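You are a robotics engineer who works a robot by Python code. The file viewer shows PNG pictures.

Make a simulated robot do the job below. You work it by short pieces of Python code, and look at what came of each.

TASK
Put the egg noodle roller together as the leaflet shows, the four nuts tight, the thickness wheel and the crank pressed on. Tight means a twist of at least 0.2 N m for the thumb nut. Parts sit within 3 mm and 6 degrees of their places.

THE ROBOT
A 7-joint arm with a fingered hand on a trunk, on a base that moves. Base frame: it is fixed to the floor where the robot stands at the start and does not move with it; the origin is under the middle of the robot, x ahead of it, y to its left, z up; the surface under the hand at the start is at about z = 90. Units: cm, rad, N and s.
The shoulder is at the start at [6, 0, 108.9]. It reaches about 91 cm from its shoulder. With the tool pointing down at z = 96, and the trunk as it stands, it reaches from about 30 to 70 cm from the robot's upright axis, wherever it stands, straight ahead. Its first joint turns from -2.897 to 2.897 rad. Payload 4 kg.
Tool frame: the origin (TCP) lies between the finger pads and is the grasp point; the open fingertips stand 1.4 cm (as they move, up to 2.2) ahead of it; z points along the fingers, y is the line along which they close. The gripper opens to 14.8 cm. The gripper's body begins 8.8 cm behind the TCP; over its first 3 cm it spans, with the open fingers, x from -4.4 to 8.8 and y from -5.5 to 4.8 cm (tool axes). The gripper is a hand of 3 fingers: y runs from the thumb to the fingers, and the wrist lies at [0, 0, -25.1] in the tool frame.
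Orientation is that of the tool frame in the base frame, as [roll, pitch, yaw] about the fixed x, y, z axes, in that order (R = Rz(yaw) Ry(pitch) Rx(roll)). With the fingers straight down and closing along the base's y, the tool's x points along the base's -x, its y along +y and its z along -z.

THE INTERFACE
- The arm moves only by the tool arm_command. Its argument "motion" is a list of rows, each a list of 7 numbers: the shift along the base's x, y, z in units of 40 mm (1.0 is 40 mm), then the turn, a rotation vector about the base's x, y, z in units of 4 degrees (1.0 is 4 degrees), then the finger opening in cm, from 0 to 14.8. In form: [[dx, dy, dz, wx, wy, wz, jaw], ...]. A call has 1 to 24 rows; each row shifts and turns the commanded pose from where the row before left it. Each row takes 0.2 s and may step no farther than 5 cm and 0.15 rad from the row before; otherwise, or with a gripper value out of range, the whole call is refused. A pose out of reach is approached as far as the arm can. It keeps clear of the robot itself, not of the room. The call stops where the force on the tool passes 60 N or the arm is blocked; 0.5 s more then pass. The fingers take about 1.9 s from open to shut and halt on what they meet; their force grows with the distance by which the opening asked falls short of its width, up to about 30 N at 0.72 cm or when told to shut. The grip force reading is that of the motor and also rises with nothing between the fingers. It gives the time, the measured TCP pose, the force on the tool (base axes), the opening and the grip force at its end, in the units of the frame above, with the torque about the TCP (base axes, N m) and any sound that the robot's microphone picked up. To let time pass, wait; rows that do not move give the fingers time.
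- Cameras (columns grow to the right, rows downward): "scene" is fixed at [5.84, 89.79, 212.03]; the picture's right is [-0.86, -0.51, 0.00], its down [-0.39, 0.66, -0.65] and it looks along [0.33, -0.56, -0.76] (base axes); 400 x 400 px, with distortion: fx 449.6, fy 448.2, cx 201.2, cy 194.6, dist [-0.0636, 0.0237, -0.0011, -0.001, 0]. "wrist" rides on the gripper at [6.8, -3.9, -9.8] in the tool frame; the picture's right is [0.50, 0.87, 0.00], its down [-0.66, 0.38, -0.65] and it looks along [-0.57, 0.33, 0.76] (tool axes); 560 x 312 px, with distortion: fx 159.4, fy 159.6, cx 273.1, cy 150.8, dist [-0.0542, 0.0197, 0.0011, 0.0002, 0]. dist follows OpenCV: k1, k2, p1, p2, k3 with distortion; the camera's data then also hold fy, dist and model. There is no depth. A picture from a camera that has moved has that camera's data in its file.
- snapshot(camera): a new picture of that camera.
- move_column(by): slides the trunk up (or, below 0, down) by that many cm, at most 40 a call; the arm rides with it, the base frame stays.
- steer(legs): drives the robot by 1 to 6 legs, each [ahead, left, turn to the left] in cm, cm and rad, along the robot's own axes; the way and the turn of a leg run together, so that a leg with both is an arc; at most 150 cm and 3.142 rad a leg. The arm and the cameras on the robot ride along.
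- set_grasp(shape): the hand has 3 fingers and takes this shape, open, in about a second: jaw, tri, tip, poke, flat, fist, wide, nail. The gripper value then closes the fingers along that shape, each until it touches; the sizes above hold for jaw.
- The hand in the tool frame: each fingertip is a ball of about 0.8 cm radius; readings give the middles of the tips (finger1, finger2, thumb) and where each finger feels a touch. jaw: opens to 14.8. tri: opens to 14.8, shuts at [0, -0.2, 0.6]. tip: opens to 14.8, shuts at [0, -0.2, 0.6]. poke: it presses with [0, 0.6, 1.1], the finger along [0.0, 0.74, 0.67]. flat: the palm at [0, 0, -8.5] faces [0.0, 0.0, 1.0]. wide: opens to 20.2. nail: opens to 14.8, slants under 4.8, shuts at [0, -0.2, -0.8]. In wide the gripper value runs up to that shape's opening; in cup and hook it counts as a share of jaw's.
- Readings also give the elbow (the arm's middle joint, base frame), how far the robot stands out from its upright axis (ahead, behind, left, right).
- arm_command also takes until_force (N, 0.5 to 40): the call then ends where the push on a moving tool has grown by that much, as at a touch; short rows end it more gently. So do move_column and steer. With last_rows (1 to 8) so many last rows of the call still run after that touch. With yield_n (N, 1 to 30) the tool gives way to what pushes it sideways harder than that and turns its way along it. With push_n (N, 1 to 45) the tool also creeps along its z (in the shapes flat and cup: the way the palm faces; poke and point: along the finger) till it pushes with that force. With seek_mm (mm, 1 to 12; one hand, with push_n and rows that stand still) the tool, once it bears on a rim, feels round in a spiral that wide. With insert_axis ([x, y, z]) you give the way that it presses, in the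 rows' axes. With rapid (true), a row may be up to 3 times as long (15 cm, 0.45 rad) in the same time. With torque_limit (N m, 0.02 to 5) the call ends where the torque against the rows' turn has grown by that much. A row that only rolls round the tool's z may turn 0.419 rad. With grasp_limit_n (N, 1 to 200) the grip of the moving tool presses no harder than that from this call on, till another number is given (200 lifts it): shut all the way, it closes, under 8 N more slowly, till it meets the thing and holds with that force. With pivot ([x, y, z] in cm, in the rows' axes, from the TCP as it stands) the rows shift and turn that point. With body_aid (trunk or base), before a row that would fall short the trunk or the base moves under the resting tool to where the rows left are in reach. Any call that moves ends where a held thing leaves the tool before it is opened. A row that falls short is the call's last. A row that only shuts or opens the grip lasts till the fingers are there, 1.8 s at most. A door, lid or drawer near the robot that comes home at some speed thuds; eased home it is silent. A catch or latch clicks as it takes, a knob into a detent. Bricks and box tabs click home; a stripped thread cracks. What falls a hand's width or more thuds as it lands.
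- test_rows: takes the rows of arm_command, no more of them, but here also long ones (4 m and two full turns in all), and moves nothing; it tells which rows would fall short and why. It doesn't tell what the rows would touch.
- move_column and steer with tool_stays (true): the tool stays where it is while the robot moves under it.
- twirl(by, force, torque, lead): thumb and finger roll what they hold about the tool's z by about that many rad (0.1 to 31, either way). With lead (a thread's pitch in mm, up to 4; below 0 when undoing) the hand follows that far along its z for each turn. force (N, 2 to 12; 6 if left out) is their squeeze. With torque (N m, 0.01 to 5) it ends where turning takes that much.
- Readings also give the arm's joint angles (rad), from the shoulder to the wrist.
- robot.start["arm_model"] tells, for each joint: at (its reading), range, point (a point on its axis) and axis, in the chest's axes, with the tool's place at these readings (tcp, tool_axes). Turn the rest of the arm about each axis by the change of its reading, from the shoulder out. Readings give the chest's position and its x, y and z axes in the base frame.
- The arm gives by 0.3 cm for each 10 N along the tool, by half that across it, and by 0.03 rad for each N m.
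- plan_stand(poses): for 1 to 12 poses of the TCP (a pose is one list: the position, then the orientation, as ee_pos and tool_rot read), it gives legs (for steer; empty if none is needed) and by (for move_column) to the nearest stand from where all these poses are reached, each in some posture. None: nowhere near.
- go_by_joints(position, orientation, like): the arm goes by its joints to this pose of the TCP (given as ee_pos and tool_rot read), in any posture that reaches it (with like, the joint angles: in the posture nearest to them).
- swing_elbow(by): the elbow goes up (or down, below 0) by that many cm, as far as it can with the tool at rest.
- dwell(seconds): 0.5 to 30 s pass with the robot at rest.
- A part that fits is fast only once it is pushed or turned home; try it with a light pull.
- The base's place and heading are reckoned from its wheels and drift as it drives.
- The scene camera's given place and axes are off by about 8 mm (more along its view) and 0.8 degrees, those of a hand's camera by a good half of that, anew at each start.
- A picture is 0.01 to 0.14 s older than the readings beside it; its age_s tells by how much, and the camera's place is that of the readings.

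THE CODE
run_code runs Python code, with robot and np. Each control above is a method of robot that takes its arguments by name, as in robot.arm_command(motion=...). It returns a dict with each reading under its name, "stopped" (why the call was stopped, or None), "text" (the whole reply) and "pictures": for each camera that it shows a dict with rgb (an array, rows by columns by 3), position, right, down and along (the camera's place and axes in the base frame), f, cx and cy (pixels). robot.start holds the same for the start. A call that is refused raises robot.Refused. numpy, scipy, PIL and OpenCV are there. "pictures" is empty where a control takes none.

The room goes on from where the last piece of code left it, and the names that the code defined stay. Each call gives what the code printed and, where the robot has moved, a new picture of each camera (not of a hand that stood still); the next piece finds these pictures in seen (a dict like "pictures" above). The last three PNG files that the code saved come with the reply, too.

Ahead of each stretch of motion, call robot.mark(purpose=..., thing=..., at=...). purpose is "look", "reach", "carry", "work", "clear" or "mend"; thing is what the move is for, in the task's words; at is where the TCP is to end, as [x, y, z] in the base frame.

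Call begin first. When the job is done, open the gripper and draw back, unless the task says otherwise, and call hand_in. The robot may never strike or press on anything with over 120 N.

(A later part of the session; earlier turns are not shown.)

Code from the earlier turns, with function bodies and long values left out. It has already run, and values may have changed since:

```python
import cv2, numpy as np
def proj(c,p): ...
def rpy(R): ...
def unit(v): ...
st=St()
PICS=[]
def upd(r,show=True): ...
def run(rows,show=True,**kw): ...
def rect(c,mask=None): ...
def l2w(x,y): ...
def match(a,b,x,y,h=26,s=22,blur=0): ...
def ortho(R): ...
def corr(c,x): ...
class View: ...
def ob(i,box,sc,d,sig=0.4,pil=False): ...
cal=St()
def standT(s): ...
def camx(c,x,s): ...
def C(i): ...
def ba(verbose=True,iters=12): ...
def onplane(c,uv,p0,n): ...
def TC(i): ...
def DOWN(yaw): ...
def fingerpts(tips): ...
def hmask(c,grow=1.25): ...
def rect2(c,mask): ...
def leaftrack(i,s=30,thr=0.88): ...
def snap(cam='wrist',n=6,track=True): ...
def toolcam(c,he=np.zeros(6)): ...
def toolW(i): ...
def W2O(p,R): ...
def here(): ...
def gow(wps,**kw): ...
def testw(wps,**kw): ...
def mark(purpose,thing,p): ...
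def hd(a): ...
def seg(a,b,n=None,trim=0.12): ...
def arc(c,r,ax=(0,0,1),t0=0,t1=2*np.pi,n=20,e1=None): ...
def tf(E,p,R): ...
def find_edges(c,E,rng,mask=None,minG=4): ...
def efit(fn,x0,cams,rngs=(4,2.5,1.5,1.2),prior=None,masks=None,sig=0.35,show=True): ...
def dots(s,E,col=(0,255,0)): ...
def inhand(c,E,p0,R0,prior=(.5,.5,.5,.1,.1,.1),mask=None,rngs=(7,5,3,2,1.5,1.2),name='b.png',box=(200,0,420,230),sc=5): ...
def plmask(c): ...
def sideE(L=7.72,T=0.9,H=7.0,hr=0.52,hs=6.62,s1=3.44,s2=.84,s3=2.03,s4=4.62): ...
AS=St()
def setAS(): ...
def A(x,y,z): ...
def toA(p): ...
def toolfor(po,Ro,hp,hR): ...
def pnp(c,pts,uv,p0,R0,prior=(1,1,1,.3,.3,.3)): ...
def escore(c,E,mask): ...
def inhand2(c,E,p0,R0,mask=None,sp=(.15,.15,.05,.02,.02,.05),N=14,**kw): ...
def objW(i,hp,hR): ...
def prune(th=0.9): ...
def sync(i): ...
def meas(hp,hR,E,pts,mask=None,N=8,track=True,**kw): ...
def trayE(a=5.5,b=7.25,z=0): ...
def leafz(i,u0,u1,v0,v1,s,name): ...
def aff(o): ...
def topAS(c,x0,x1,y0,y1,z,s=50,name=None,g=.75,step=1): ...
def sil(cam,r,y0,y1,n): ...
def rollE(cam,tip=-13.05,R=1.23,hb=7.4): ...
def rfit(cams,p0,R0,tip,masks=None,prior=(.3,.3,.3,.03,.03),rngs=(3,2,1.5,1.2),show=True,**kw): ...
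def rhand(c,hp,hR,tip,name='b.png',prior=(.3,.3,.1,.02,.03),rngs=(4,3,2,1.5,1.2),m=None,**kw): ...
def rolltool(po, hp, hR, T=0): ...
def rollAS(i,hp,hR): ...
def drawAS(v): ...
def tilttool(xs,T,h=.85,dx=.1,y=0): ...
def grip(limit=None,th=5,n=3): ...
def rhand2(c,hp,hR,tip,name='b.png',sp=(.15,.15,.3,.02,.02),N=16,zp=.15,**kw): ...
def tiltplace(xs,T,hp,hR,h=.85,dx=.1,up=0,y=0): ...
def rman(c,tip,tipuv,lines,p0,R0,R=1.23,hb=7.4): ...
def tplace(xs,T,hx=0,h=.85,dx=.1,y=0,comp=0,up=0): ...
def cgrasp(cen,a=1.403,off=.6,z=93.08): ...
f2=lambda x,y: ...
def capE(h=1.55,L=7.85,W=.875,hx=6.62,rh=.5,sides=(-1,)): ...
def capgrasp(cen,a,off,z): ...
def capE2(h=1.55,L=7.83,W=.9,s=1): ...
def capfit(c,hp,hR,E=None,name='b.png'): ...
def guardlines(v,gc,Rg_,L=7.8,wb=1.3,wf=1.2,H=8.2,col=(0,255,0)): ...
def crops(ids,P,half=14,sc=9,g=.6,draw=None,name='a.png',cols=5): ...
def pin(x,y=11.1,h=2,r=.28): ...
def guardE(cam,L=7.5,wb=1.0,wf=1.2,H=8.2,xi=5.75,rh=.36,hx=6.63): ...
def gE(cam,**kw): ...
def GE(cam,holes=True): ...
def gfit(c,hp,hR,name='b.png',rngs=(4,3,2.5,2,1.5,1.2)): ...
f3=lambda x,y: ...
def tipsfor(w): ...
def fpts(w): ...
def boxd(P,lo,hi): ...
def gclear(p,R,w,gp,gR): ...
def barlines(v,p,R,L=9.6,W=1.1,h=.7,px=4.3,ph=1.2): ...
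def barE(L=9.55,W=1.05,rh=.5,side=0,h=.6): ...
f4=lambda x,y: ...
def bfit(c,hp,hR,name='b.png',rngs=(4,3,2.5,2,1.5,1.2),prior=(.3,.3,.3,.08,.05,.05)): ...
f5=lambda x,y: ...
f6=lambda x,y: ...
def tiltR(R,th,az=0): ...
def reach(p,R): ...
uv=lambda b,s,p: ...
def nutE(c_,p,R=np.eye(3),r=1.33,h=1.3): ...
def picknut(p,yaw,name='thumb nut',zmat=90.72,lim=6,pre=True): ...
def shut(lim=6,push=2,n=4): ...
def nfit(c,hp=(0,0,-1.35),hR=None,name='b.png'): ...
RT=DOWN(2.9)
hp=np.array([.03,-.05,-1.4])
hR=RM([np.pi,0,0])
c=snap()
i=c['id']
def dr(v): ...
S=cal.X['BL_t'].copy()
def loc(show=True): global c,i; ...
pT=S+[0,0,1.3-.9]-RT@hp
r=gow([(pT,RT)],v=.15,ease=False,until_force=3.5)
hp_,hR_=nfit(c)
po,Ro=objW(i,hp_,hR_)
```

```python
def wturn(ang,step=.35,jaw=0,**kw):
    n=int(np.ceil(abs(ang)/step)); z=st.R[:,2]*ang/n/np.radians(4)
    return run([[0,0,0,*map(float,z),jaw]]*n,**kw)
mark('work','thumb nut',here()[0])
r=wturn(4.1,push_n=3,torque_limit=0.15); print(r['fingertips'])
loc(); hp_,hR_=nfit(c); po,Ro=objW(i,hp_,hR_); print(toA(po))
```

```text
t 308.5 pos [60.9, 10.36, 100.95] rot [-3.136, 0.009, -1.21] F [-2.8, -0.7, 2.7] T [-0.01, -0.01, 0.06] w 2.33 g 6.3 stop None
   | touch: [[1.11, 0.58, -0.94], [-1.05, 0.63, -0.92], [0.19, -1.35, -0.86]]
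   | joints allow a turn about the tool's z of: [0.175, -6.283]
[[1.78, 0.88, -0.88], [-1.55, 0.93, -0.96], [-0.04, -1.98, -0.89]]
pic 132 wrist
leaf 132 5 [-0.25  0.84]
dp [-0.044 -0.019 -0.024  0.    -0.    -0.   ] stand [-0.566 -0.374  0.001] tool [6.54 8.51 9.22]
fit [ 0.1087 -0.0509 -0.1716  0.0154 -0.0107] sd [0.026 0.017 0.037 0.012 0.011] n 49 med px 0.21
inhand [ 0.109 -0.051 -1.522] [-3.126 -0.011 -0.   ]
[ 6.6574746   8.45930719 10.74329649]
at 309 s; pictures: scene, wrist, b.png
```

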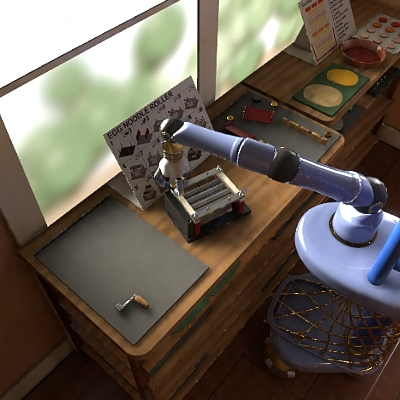

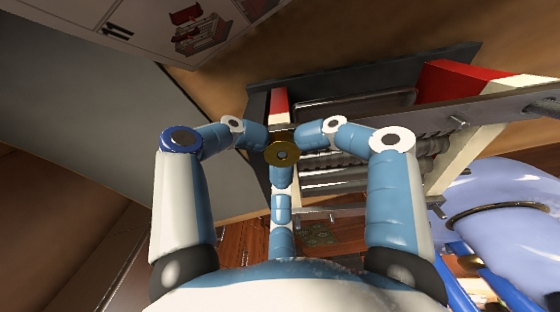

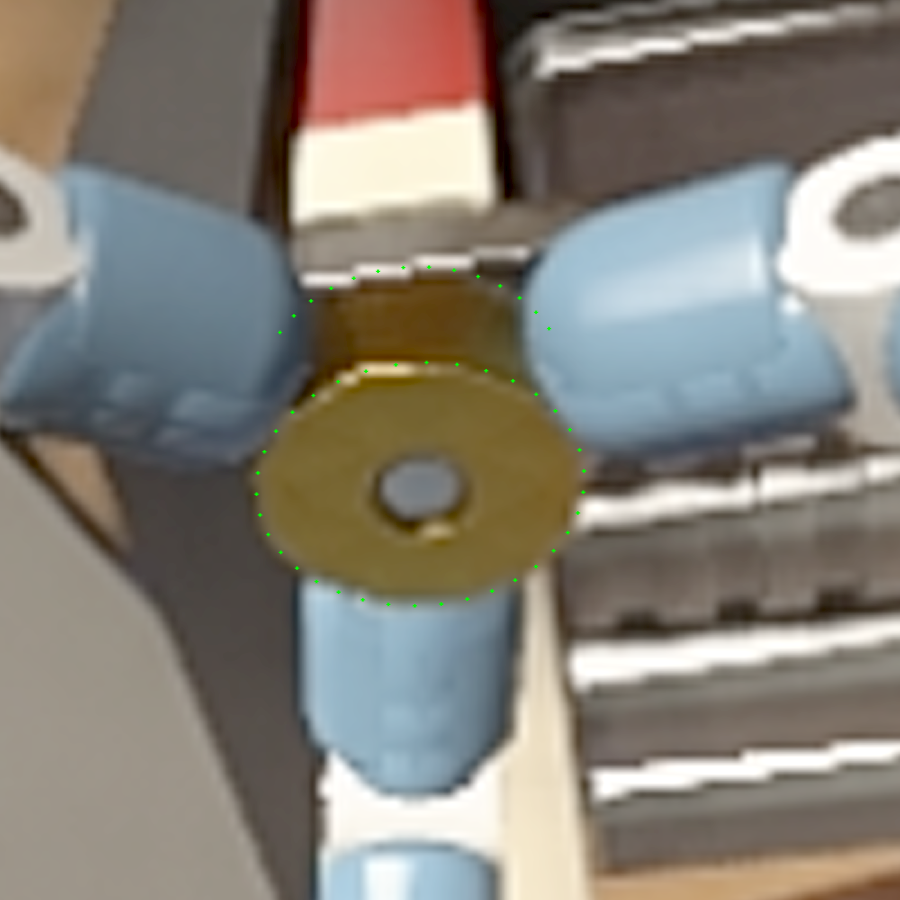

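```python
mark('work','thumb nut',here()[0])
r=run([[0,0,0,0,0,0,3.6]]); 
r=wturn(-2.1,step=.41,jaw=3.6)
r=robot.twirl(by=13,force=6,torque=0.3,lead=1.0); upd(r); st.jaw=r['gripper_width']; print(r['fingertips'])
loc(); hp_,hR_=nfit(c,(0,0,-1.3)); po,Ro=objW(i,hp_,hR_); print(toA(po))
```

```text
t 310.5 pos [60.89, 10.35, 100.95] rot [-3.135, 0.01, -1.212] F [-0.1, 0.3, -0.2] T [-0.01, -0.01, 0.01] w 3.44 g 0.0 stop None
   | mean force: [-0.58, -0.57, 0.33]
   | joints allow a turn about the tool's z of: [0.175, -6.283]
t 312.2 pos [60.96, 10.35, 100.92] rot [-3.14, -0.009, 0.898] F [-0.9, 0.8, 0.2] T [-0.03, 0.04, 0.03] w 3.57 g 0.1 stop None
   | joints allow a turn about the tool's z of: [2.269, -4.189]
t 361.6 pos [60.9, 10.31, 101.05] rot [3.141, -0.01, 0.448] F [-0.7, 1.1, 3.9] T [-0.17, 0.06, -0.06] w 3.48 g 0.0 stop None
   | mean force: [-0.12, 1.59, 2.6]
   | touch: [-, [-3.58, 2.56, -0.66], -]
   | fingers rolled: 13.003
   | strokes: 6
[[2.25, 1.21, -0.81], [-2.36, 1.33, -0.66], [0.0, -2.6, -0.78]]
pic 133 wrist
leaf 133 11 [0.34 0.04]
dp [-0.032  0.002  0.025 -0.    -0.    -0.001] stand [-0.58  -0.386  0.002] tool [6.58 8.37 9.39]
fit [ 0.1867 -0.0249  0.12    0.0165 -0.0325] sd [0.027 0.021 0.041 0.013 0.01 ] n 45 med px 0.18
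inhand [ 0.187 -0.025 -1.18 ] [-3.125 -0.033 -0.   ]
[ 6.66364699  8.52642733 10.56858368]
at 362 s; pictures: scene, wrist, b.png
```

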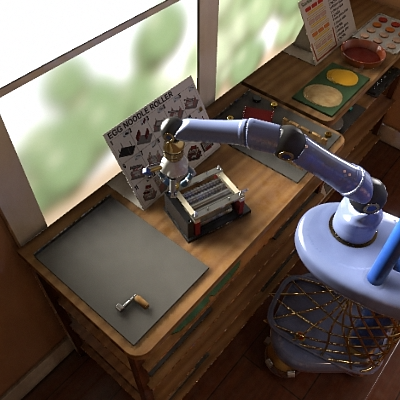

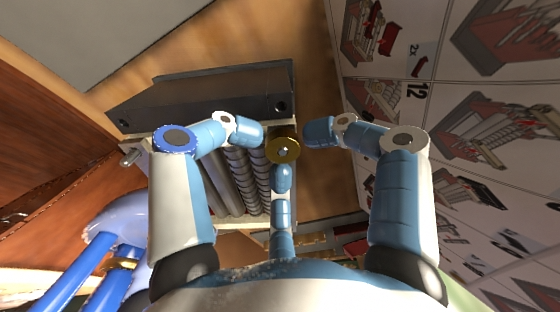

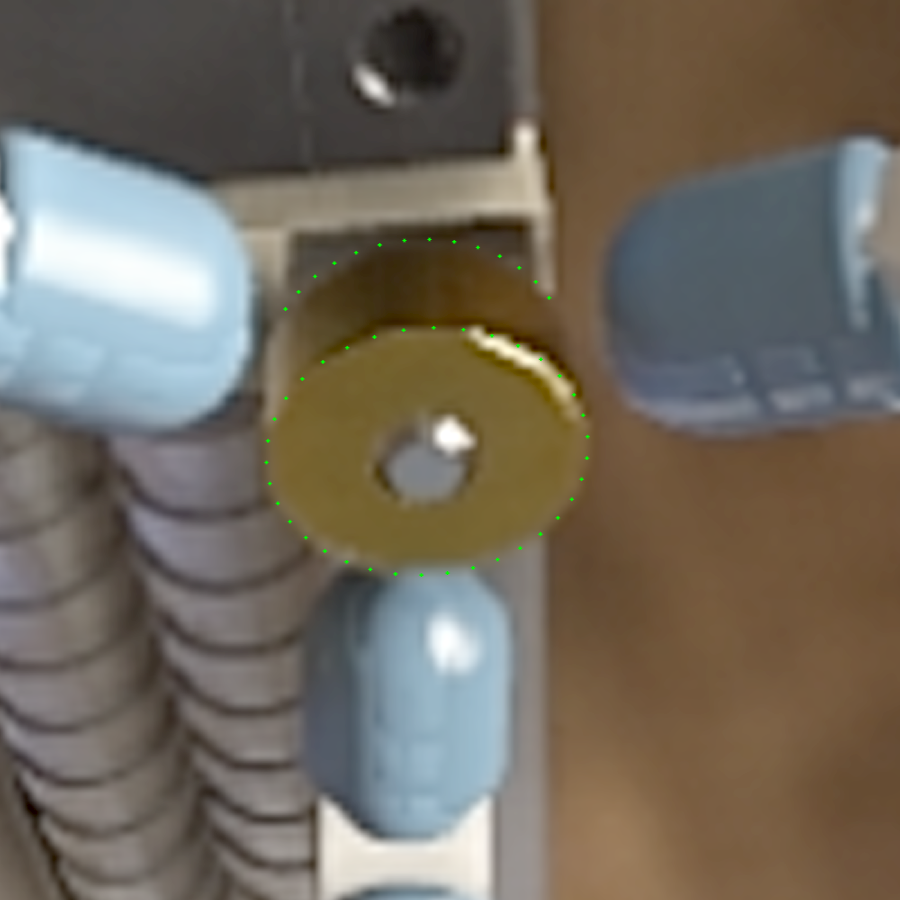

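```python
sync(i); p0,R0=here()
mark('mend','thumb nut',p0+[0,0,3.2])
r=gow([(p0+[0,0,1.2],R0),(p0+[0,0,3.2],DOWN(.9))],v=1.5)
r=robot.set_grasp(shape='tip'); upd(r); st.jaw=14.8; print(r['fingertips'])
r=wturn(-4.0,step=.41,jaw=4.0); print(r['fingertips'])
loc()
```

```text
t 363.1 pos [61.02, 10.21, 104.09] rot [-3.134, -0.004, 0.899] F [-0.1, 0.2, 0.2] T [0.03, 0.0, 0.0] w 3.5 g 0.0 stop None
   | joints allow a turn about the tool's z of: [2.269, -4.189]
t 364.0 pos [61.02, 10.2, 104.1] rot [-3.134, -0.004, 0.897] F [0.3, -0.6, 0.2] T [-0.02, -0.01, 0.01] w 14.29 g 0.1 stop None
[[6.94, 4.11, 0.62], [-7.02, 4.09, 0.67], [0.01, -7.98, 0.56]]
t 366.5 pos [61.05, 10.18, 104.19] rot [3.136, 0.009, -1.38] F [-0.1, -0.4, 0.4] T [0.0, -0.02, 0.0] w 4.31 g 0.1 stop None
   | joints allow a turn about the tool's z of: [6.283, -0.175]
[[2.21, 1.29, 0.45], [-2.2, 1.31, 0.44], [0.05, -3.0, 0.5]]
pic 134 wrist
leaf 134 5 [-0.27  0.76]
dp [-0.032 -0.019 -0.018  0.    -0.    -0.   ] stand [-0.571 -0.385  0.002] tool [ 6.76  8.37 12.47]
at 366 s; pictures: scene, wrist
```

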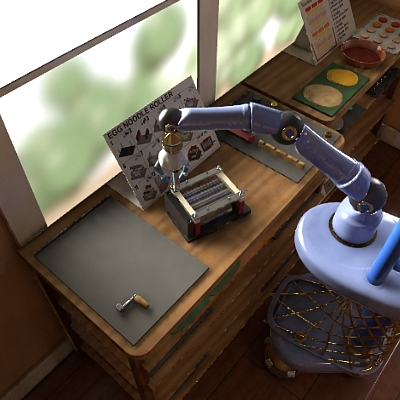

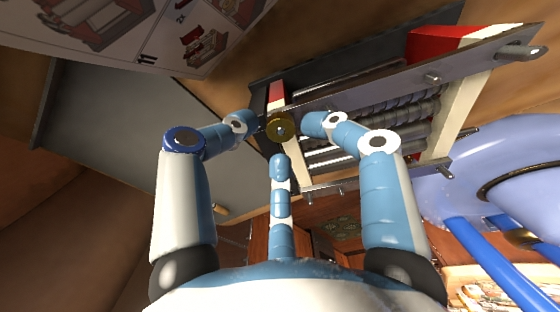

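```python
sync(i); p0,R0=here(); yaw=rpy(R0)[2]
pT=A(AS.hx,AS.hy,10.42)
mark('reach','thumb nut',pT)
r=gow([(pT+[0,0,1.0],DOWN(yaw)),(pT,DOWN(yaw),3.6)],v=1.0,ease=False)
r=grip(6,th=4.5)
loc(); hp_,hR_=nfit(c,(0,0,-.05),name='a.png'); po,Ro=objW(i,hp_,hR_); print(toA(po))
```

```text
t 367.5 pos [60.79, 10.29, 102.15] rot [3.139, -0.001, -1.383] F [-0.5, 1.2, 1.6] T [-0.01, 0.01, -0.02] w 3.57 g 0.1 stop None
   | touch: [[2.02, 1.2, 1.54], -, -]
   | joints allow a turn about the tool's z of: [6.283, -0.349]
t 368.9 pos [60.79, 10.29, 102.14] rot [3.139, -0.001, -1.383] F [0.2, -0.2, 1.6] T [-0.01, -0.02, -0.01] w 2.35 g 4.8 stop None
   | mean force: [-0.14, -0.04, 1.02]
   | touch: [[1.33, 0.74, 0.82], [-1.16, 0.64, 0.57], [-0.02, -1.37, 0.61]]
   | joints allow a turn about the tool's z of: [6.283, -0.349]
[[1.61, 0.95, 0.55], [-1.63, 0.94, 0.54], [-0.02, -1.98, 0.58]]
pic 135 wrist
leaf 135 5 [-0.22  0.74]
dp [-0.048 -0.004 -0.025  0.    -0.001 -0.   ] stand [-0.563 -0.383  0.002] tool [ 6.55  8.56 10.38]
fit [ 0.136  -0.0162 -0.0402 -0.0185 -0.0232] sd [0.026 0.019 0.045 0.015 0.013] n 48 med px 0.3
inhand [ 0.136 -0.016 -0.09 ] [ 3.123 -0.023  0.   ]
[ 6.65139121  8.46127767 10.47483059]
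at 369 s; pictures: scene, wrist, a.png
```

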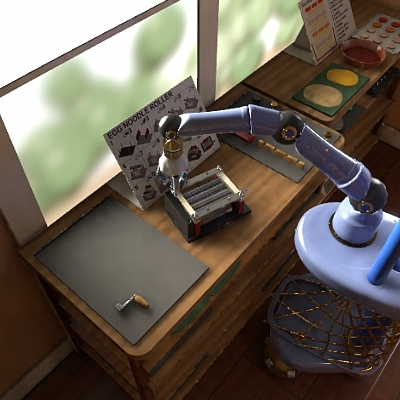

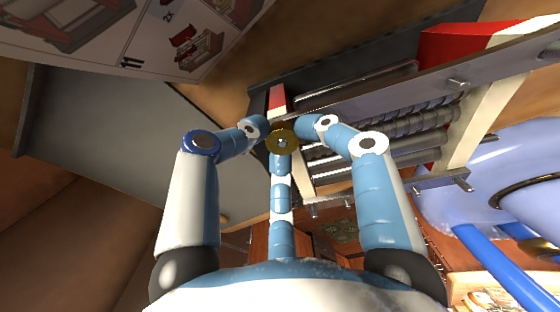

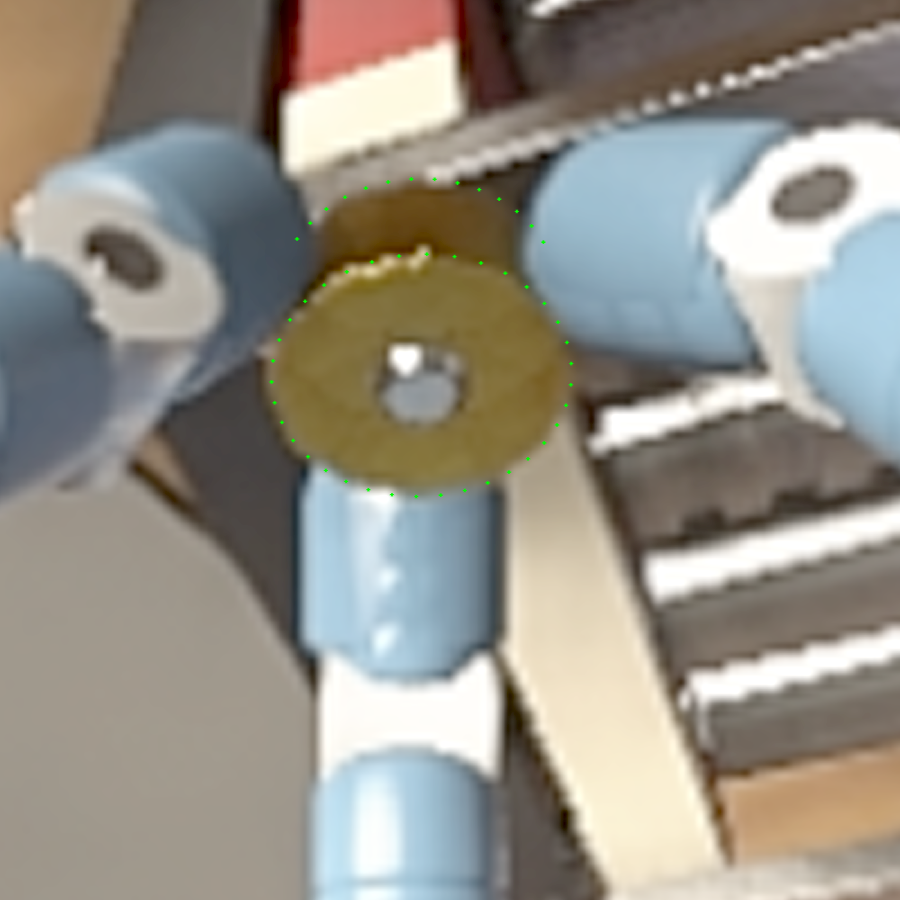

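```python
mark('work','thumb nut',here()[0])
z=st.R[:,2]/np.radians(4)
rows=[[0,0,.035,*map(float,z*.14),0]]+[[0,0,0,*map(float,z*.33),0]]*18
r=run(rows,torque_limit=0.13,grasp_limit_n=7); print(r['fingertips'])
loc(); hp_,hR_=nfit(c,(0,0,0.1),name='a.png'); po,Ro=objW(i,hp_,hR_); print(toA(po))
```

```text
t 373.2 pos [60.9, 10.3, 102.26] rot [-3.138, 0.0, -1.186] F [0.1, -4.7, -2.2] T [-0.05, 0.01, 0.0] w 2.4 g 6.7 stop None
   | touch: [[1.07, 0.7, 0.6], [-1.23, 0.48, 0.53], [-0.13, -1.33, 0.53]]
   | joints allow a turn about the tool's z of: [0.175, -6.283]
[[1.64, 0.93, 0.66], [-1.74, 0.67, 0.46], [0.0, -1.96, 0.53]]
pic 136 wrist
leaf 136 5 [-0.14  0.68]
dp [-0.032  0.015 -0.    -0.    -0.    -0.   ] stand [-0.561 -0.379  0.002] tool [ 6.58  8.51 10.5 ]
fit [-0.0124  0.0079  0.1634 -0.0123 -0.0391] sd [0.027 0.019 0.047 0.017 0.013] n 49 med px 0.27
inhand [-0.012  0.008  0.263] [ 3.129 -0.039  0.   ]
[ 6.56903219  8.50757357 10.23837926]
at 373 s; pictures: scene, wrist, a.png
```

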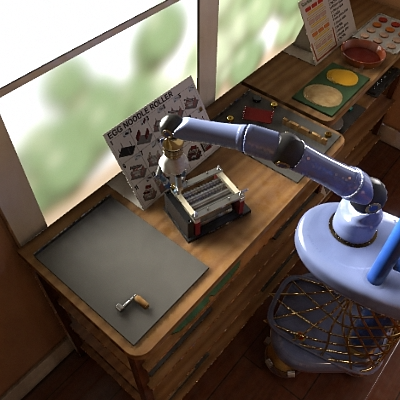

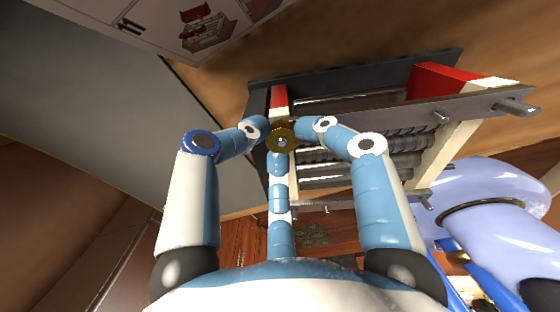

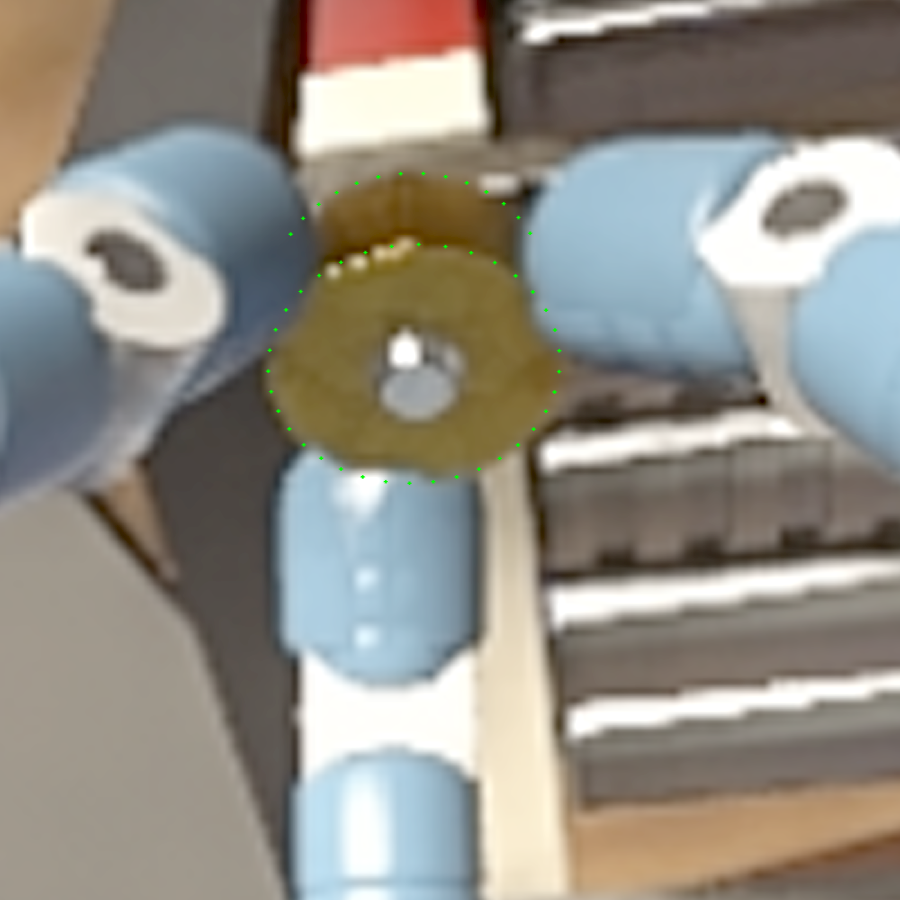

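```python
def room():
    l=[l for l in st.r['text'].split('\n') if l.startswith('joints allow')]
    return eval(l[0].split(':')[1]) if l else None
def rewind(back=None,jaw=3.6,dp=(0,0,0),show=False):
    a=-room()[1]-.15 if back is None else back
    run([[dp[0]/4,dp[1]/4,dp[2]/4,0,0,0,jaw]],show=False); return wturn(-a,step=.415,jaw=jaw,show=show)
def pinch(lim):
    for k in range(3):
        r=run([[0]*6+[0]],show=False,grasp_limit_n=lim)
        if r['gripper_force']>lim*.6: break
    return r
mark('work','thumb nut',here()[0])
r=rewind(); print(room()); r=pinch(7); print(r['gripper_force'],r['gripper_width'],r['force'],r['fingertips'])
r=wturn(room()[0]-.15,step=.33,torque_limit=0.13); print(r['fingertips'])
loc(); hp_,hR_=nfit(c,(0,0,0.3),name='a.png'); po,Ro=objW(i,hp_,hR_); print(toA(po))
```

```text
[6.283, -0.175]
4.5 2.27 [0.4, -1.6, -0.1] [[1.65, 1.01, 0.64], [-1.7, 0.93, 0.52], [0.04, -1.78, 0.6]]
t 384.5 pos [61.15, 10.44, 102.33] rot [-3.139, 0.002, -1.154] F [2.5, 0.1, 0.2] T [-0.01, -0.04, 0.16] w 2.17 g 7.2 stop stopped in row 19: the torque grew by the amount asked; the commanded pose is now the measured one
   | touch: [[1.3, 0.71, 0.57], [-1.2, 0.5, 0.48], [0.04, -1.18, 0.64]]
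   | joints allow a turn about the tool's z of: [0.175, -6.283]
   | stopped in row 19: the torque grew by the amount asked; the commanded pose is now the measured one
[[1.71, 0.91, 0.66], [-1.85, 0.68, 0.41], [0.04, -1.78, 0.6]]
pic 137 wrist
leaf 137 5 [-0.1   0.48]
dp [ 0.022  0.052  0.052 -0.001  0.     0.   ] stand [-0.569 -0.379  0.002] tool [ 6.69  8.65 10.57]
fit [ 0.0118  0.1759  0.0434 -0.0241 -0.0074] sd [0.027 0.02  0.047 0.016 0.014] n 48 med px 0.24
inhand [0.012 0.176 0.343] [ 3.118 -0.007  0.   ]
[ 6.59461838  8.49997059 10.22675392]
at 384 s; pictures: scene, wrist, a.png
```

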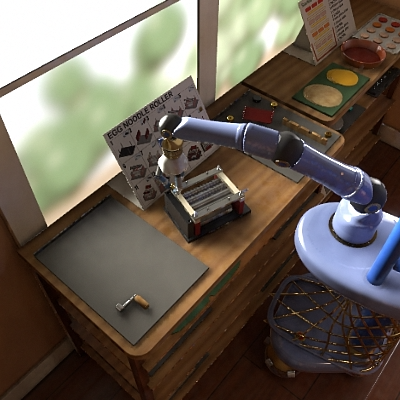

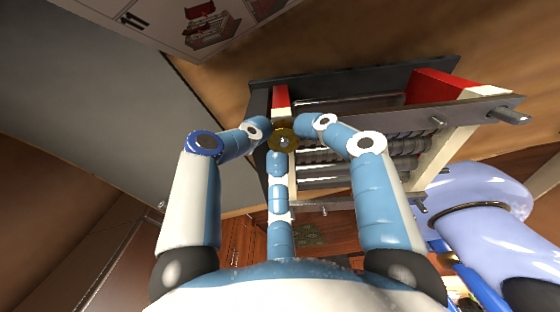

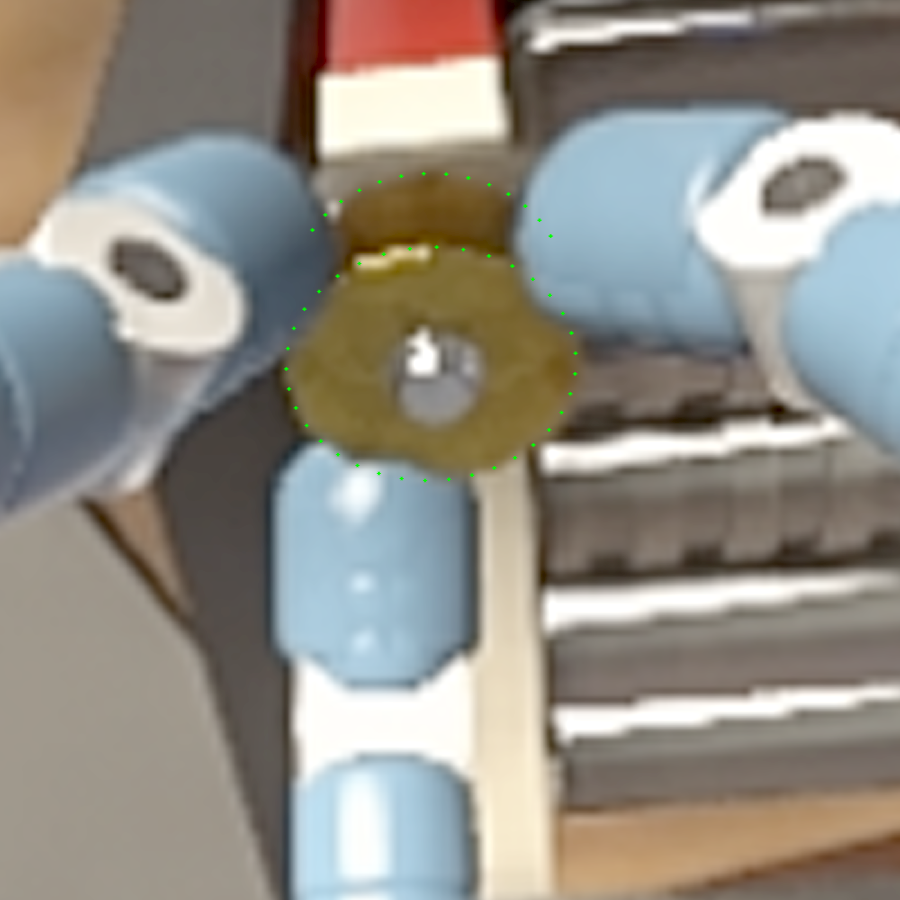

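```python
mark('work','thumb nut',A(AS.hx,AS.hy,10.32))
d=W2O(A(AS.hx,AS.hy,10.32),None)[0]-W2O(toolW(i)[0],None)[0]; print(d)
run([[0,0,0,0,0,0,3.5]],show=False)
z=st.R[:,2]/np.radians(4)
run([[0,0,0,*map(float,-z*.35),3.5]]*3+[[*map(float,d/4),*map(float,-z*.08),3.5]])
r=pinch(14); print(r['gripper_force'],r['gripper_width'],r['force'],r['ft_torque'],r['fingertips'])
r=wturn(1.15,step=.06,torque_limit=0.30); print(r['fingertips'])
```

```text
[-0.11977673 -0.07932487 -0.25036202]
t 387.2 pos [60.78, 10.35, 102.17] rot [3.139, 0.003, -0.016] F [-0.8, -0.9, 4.1] T [-0.08, 0.17, -0.03] w 3.44 g 0.1 stop None
   | joints allow a turn about the tool's z of: [1.222, -5.236]
13.9 1.5 [0.2, 3.2, 3.0] [-0.03, 0.07, 0.05] [[1.52, 0.7, 0.63], [-1.31, 0.61, 0.54], [-0.07, -1.3, 0.44]]
t 394.3 pos [60.97, 11.37, 101.83] rot [-3.135, 0.0, -1.157] F [10.6, 22.4, 1.6] T [0.08, -0.06, 0.23] w 0.95 g 14.2 stop None
   | touch: [-, [-0.37, 0.63, 0.97], [0.31, -0.9, 0.33]]
   | joints allow a turn about the tool's z of: [0.175, -6.283]
[[0.77, -1.39, -0.22], [-0.73, 0.33, 0.35], [-0.02, -0.69, 0.3]]
at 394 s; pictures: scene, wrist
```

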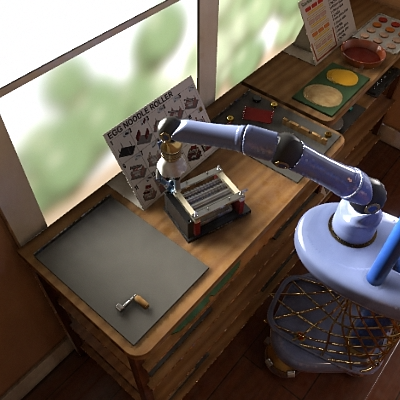

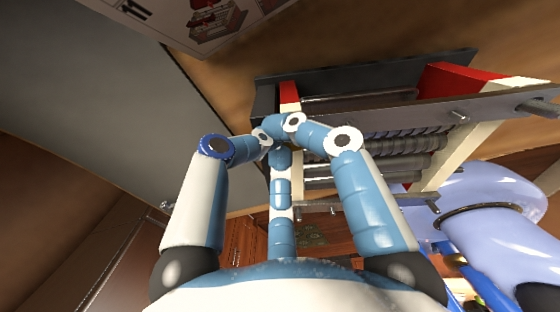

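```python
mark('mend','thumb nut',A(AS.hx,AS.hy,12.5))
r=run([[0,0,0,0,0,0,4.5]]*2,grasp_limit_n=7)
p0,R0=here()
r=gow([(A(AS.hx,AS.hy,12.4),R0)],v=1.0,ease=False)
loc()
dr(View(C(i),(200,50,560,220),3.5,g=.7)).save('a.png')
```

```text
t 397.5 pos [61.06, 11.21, 102.12] rot [-3.132, -0.002, -1.152] F [2.7, -2.4, 1.3] T [0.03, 0.01, 0.13] w 5.04 g 0.1 stop None
   | mean force: [5.28, 5.18, 4.67]
   | touch: [[3.68, 2.56, 1.58], -, -]
   | joints allow a turn about the tool's z of: [0.175, -6.283]
t 399.3 pos [60.78, 9.54, 103.98] rot [-3.139, -0.003, -1.169] F [-0.5, -0.7, -0.3] T [0.01, 0.02, -0.03] w 4.45 g 0.1 stop None
   | joints allow a turn about the tool's z of: [0.175, -6.283]
pic 138 wrist
leaf 138 5 [-0.25  0.74]
dp [ 0.002 -0.031 -0.01   0.    -0.     0.   ] stand [-0.567 -0.38   0.002] tool [ 6.8   7.62 12.29]
at 399 s; pictures: scene, wrist, a.png
```

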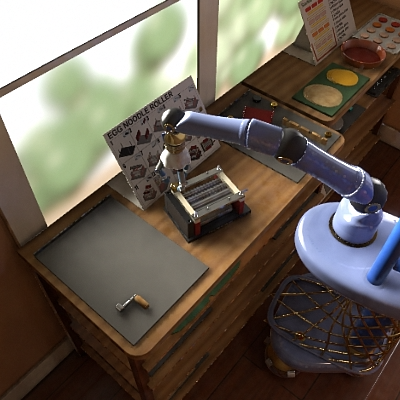

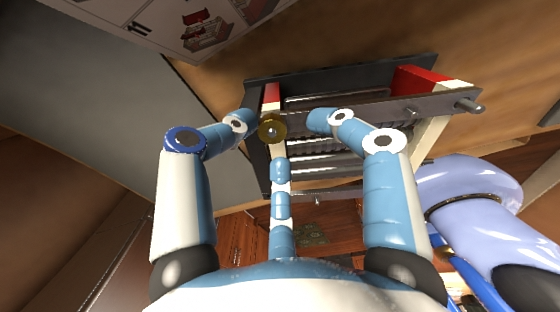

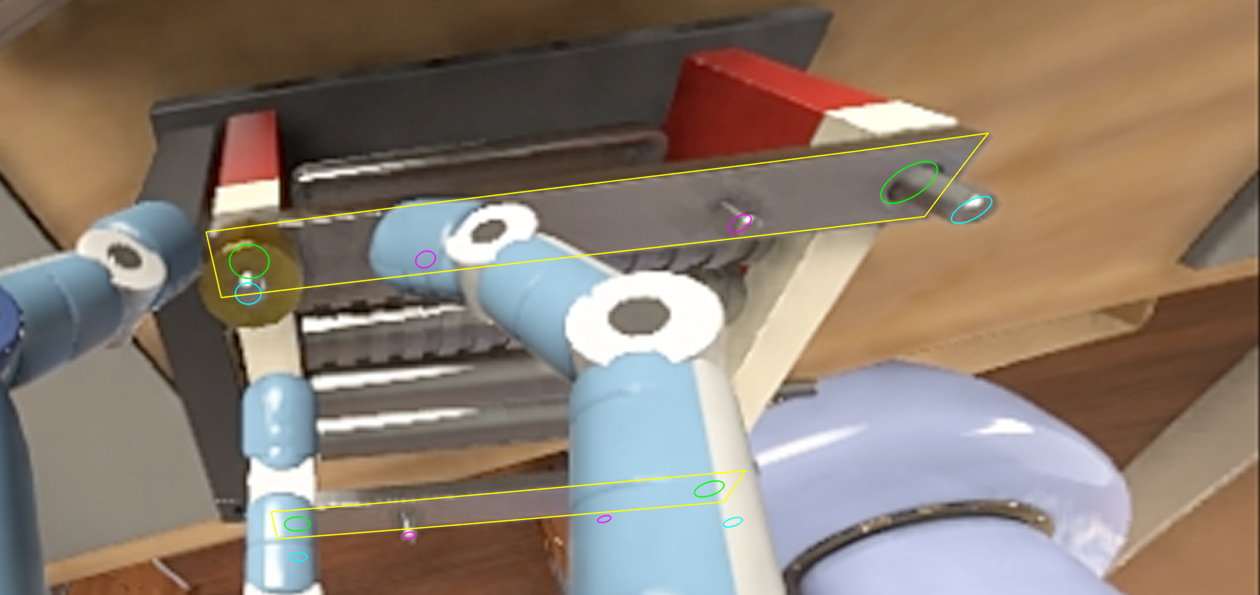

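```python
def nutz(i,sx,sy,name='a.png',z0=10.25,mask=True):
    ci=C(i); S=A(sx*AS.hx,sy*AS.hy,0)
    # centre of the stud top is left free sideways; radius and height are fitted
    fn=lambda x,k:nutE(ci,S+[x[0],x[1],z0+x[2]],r=x[3],h=x[4])
    x=efit(fn,[0,0,0,1.35,1.3],[ci],prior=(.03,.03,.4,.1,.3),rngs=(2.5,2,1.5,1.2),masks=[hmask(PICS[i],.85) if mask else None])
    u=proj(ci,S+[0,0,z0]); b=(int(u[0])-25,int(u[1])-25,int(u[0])+25,int(u[1])+25)
    if name: v=View(ci,b,18,g=.6).dots(fn(x,0)); v.circ(S+[0,0,10.55],.33,col=(0,255,255)); v.save(name)
    print('nut top',round(z0+x[2],2),'r',x[3].round(2),'h',x[4].round(2)); return z0+x[2]
nutz(138,1,1); nutz(134,1,1,'b.png',z0=10.5); nutz(133,1,1,'c.png',z0=10.5)
```

```text
fit [-0.0393 -0.0494  0.0242  1.3764  1.1764] sd [0.024 0.02  0.046 0.008 0.035] n 48 med px 0.19
nut top 10.27 r 1.38 h 1.18
fit [-0.0518 -0.0522 -0.0462  1.3893  1.1569] sd [0.022 0.022 0.045 0.008 0.034] n 50 med px 0.17
nut top 10.45 r 1.39 h 1.16
fit [ 0.0208 -0.0112  0.0443  1.365   1.6127] sd [0.016 0.026 0.036 0.008 0.031] n 44 med px 0.26
nut top 10.54 r 1.37 h 1.61
at 399 s; pictures: a.png, b.png, c.png
```

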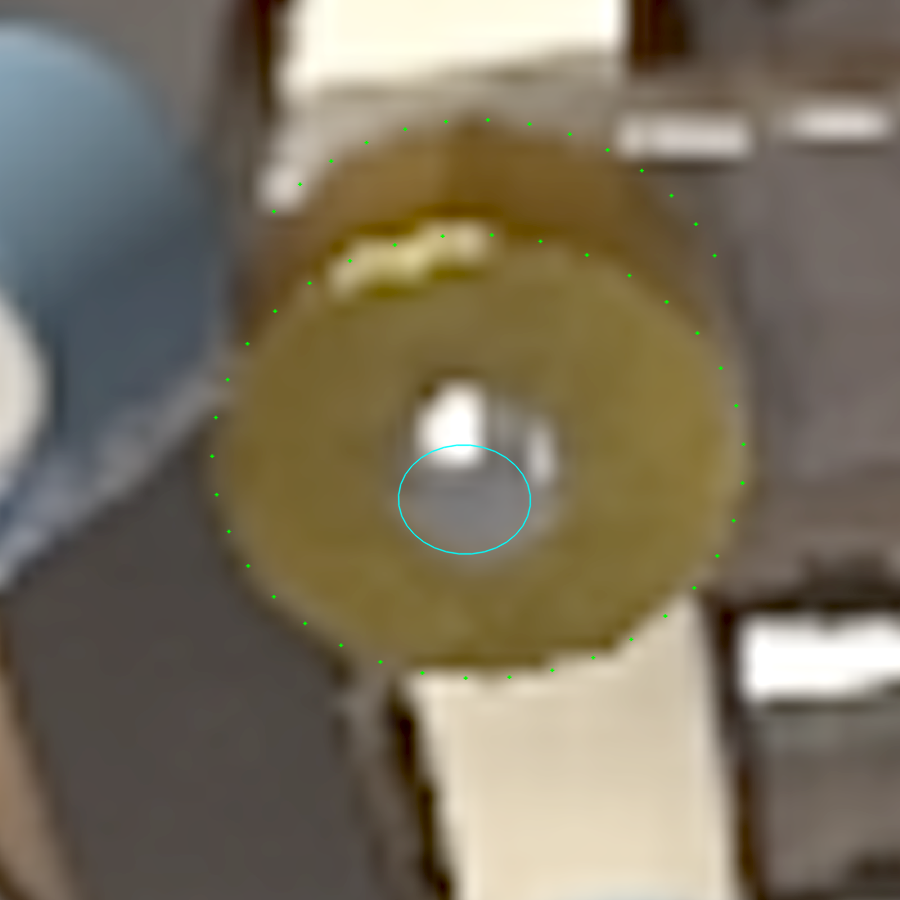

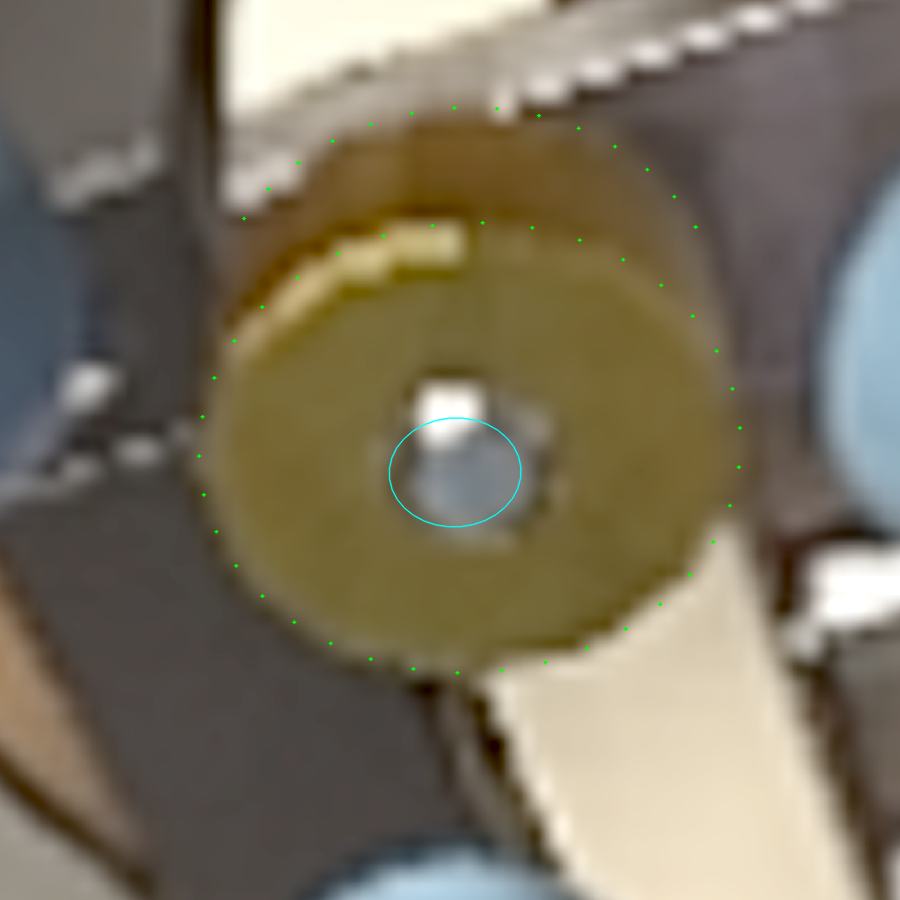

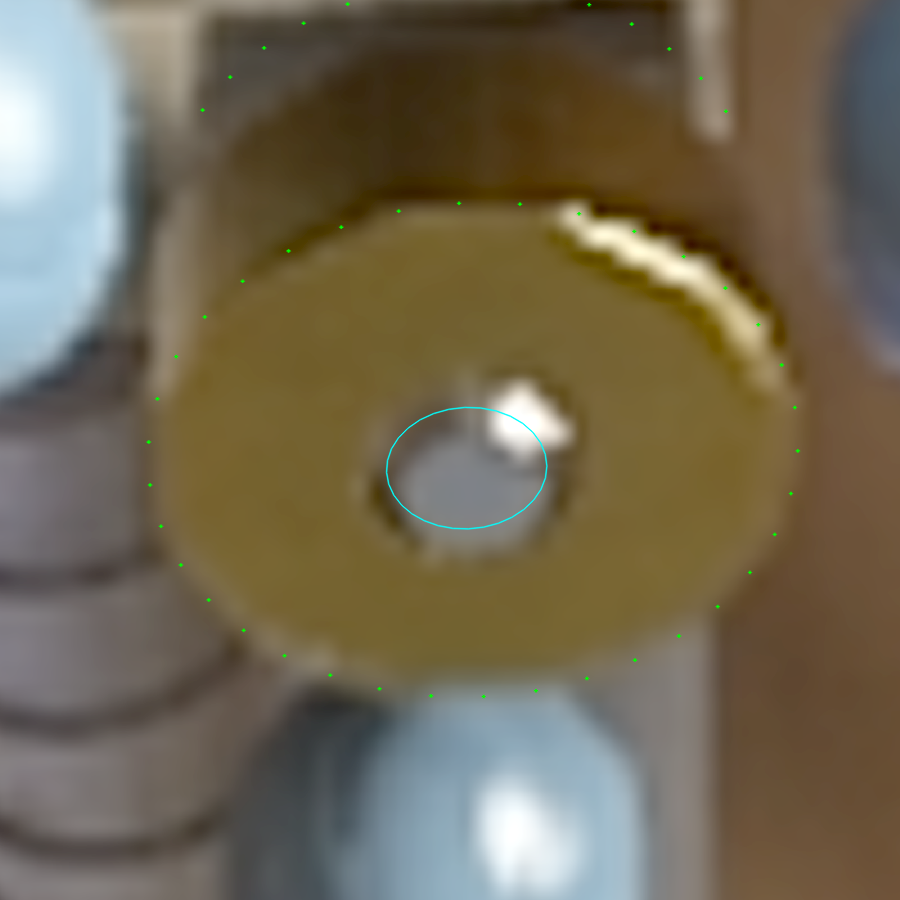

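```python
sync(i); RT=DOWN(-.37); pT=A(AS.hx,AS.hy,10.08)+RT@np.array([0,.05,0])
mark('mend','thumb nut',pT)
r=gow([(pT+[0,0,1.7],RT,4.0),(pT,RT,4.0)],v=1.0,hold=1); print(r['fingertips'])
loc()
```

```text
t 401.7 pos [61.03, 10.31, 101.64] rot [-3.14, 0.004, -0.37] F [-0.4, -0.6, 0.6] T [0.02, 0.04, 0.03] w 4.09 g 0.0 stop None
   | joints allow a turn about the tool's z of: [0.873, -5.585]
[[2.36, 1.4, 0.59], [-2.38, 1.43, 0.52], [0.02, -2.93, 0.54]]
pic 139 wrist
leaf 139 18 [0.92 0.54]
dp [-0.056 -0.054  0.03   0.001 -0.001 -0.002] stand [-0.567 -0.382  0.002] tool [6.67 8.51 9.98]
at 402 s; pictures: scene, wrist
```

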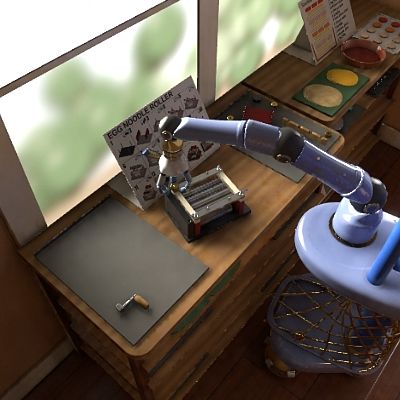

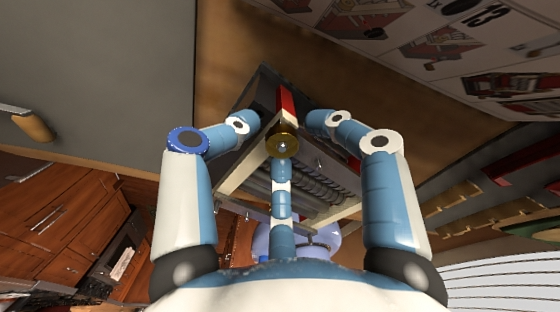

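```python
mark('work','thumb nut',here()[0])
def tightstep(a=.2,lim=.3):
    z=st.R[:,2]/np.radians(4); n=int(round(a/.05))
    r=run([[0,0,0,*map(float,z*.05),0]]*n,torque_limit=lim); print(r['fingertips']); return r
r=pinch(9); upd(r); print(r['fingertips'])
if r['gripper_width']>2.05:
    r=tightstep(.2)
c=snap(); View(C(c['id']),(225,90,345,200),8,g=.7).save('a.png')
```

```text
t 403.0 pos [61.01, 10.48, 102.07] rot [-3.138, 0.001, -0.37] F [2.1, 2.2, 1.7] T [-0.11, 0.03, -0.02] w 1.17 g 6.7 stop None
   | mean force: [0.17, 0.38, 3.57]
   | touch: [[1.08, 0.74, 0.85], -, [0.03, -1.22, 0.74]]
   | joints allow a turn about the tool's z of: [0.873, -5.585]
[[1.39, 0.92, 0.77], [-1.8, 0.92, 0.7], [-0.05, -1.49, 0.74]]
pic 140 wrist
at 406 s; pictures: scene, wrist, a.png
```

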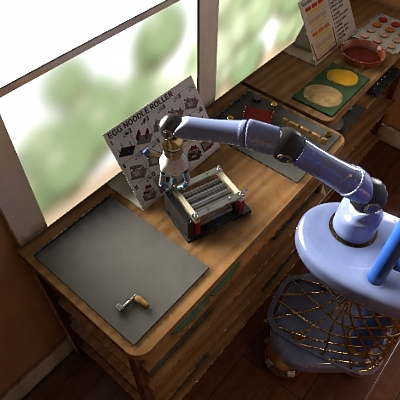

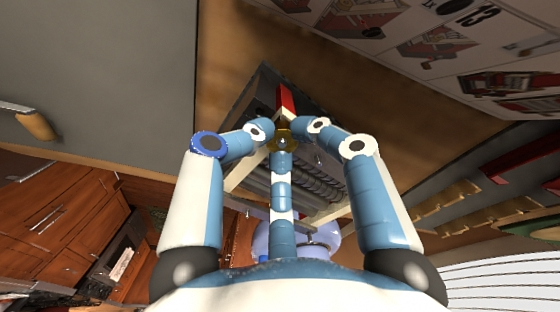

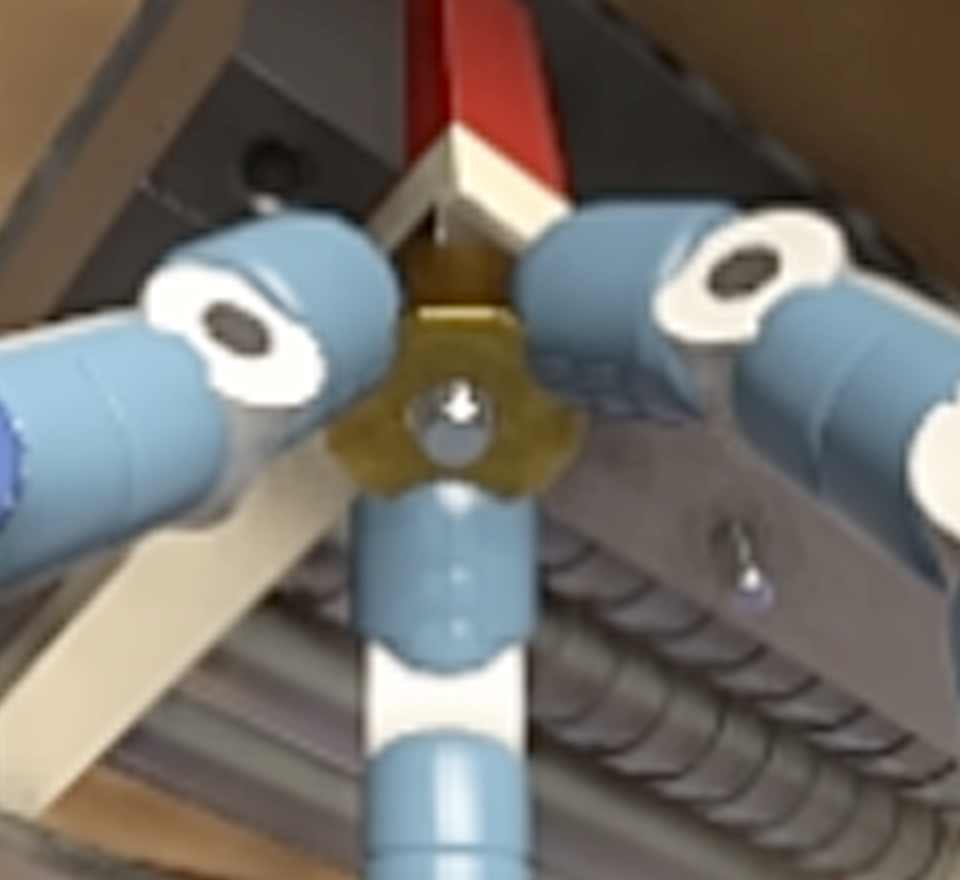

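```python
r=robot.dwell(seconds=.5); upd(r); print(r['fingertips'])
loc(); ci=C(i); v=View(ci,(225,90,345,200),8,g=.7)
pt,Rt=toolW(i)
for t in r['fingertips']:
    q=pt+Rt@np.array(t); print(toA(q).round(2)-[AS.hx,AS.hy,0]); v.circ(q,.8,unit(q-ci['position']))
v.circ(A(AS.hx,AS.hy,10.22),1.37,col=(255,0,0)); v.save('a.png')
```

```text
t 406.8 pos [60.93, 10.43, 102.14] rot [-3.138, 0.001, -0.37] F [0.6, 2.2, 21.7] T [0.04, 0.05, 0.03] w 1.38 g 2.4 stop None
   | mean force: [0.5, 0.57, 11.6]
[[1.34, 0.8, 0.72], [-1.31, 0.83, 0.58], [-0.01, -1.52, 0.53]]
pic 141 wrist
leaf 141 18 [1.02 0.69]
dp [-0.003 -0.091  0.011  0.001 -0.    -0.002] stand [-0.562 -0.385  0.002] tool [ 6.59  8.5  10.48]
[ 1.39506806 -0.63942295  9.75      ]
[-1.23493194 -0.99942295  9.89      ]
[-0.23493194  1.49057705  9.95      ]
at 408 s; pictures: scene, wrist, a.png
```

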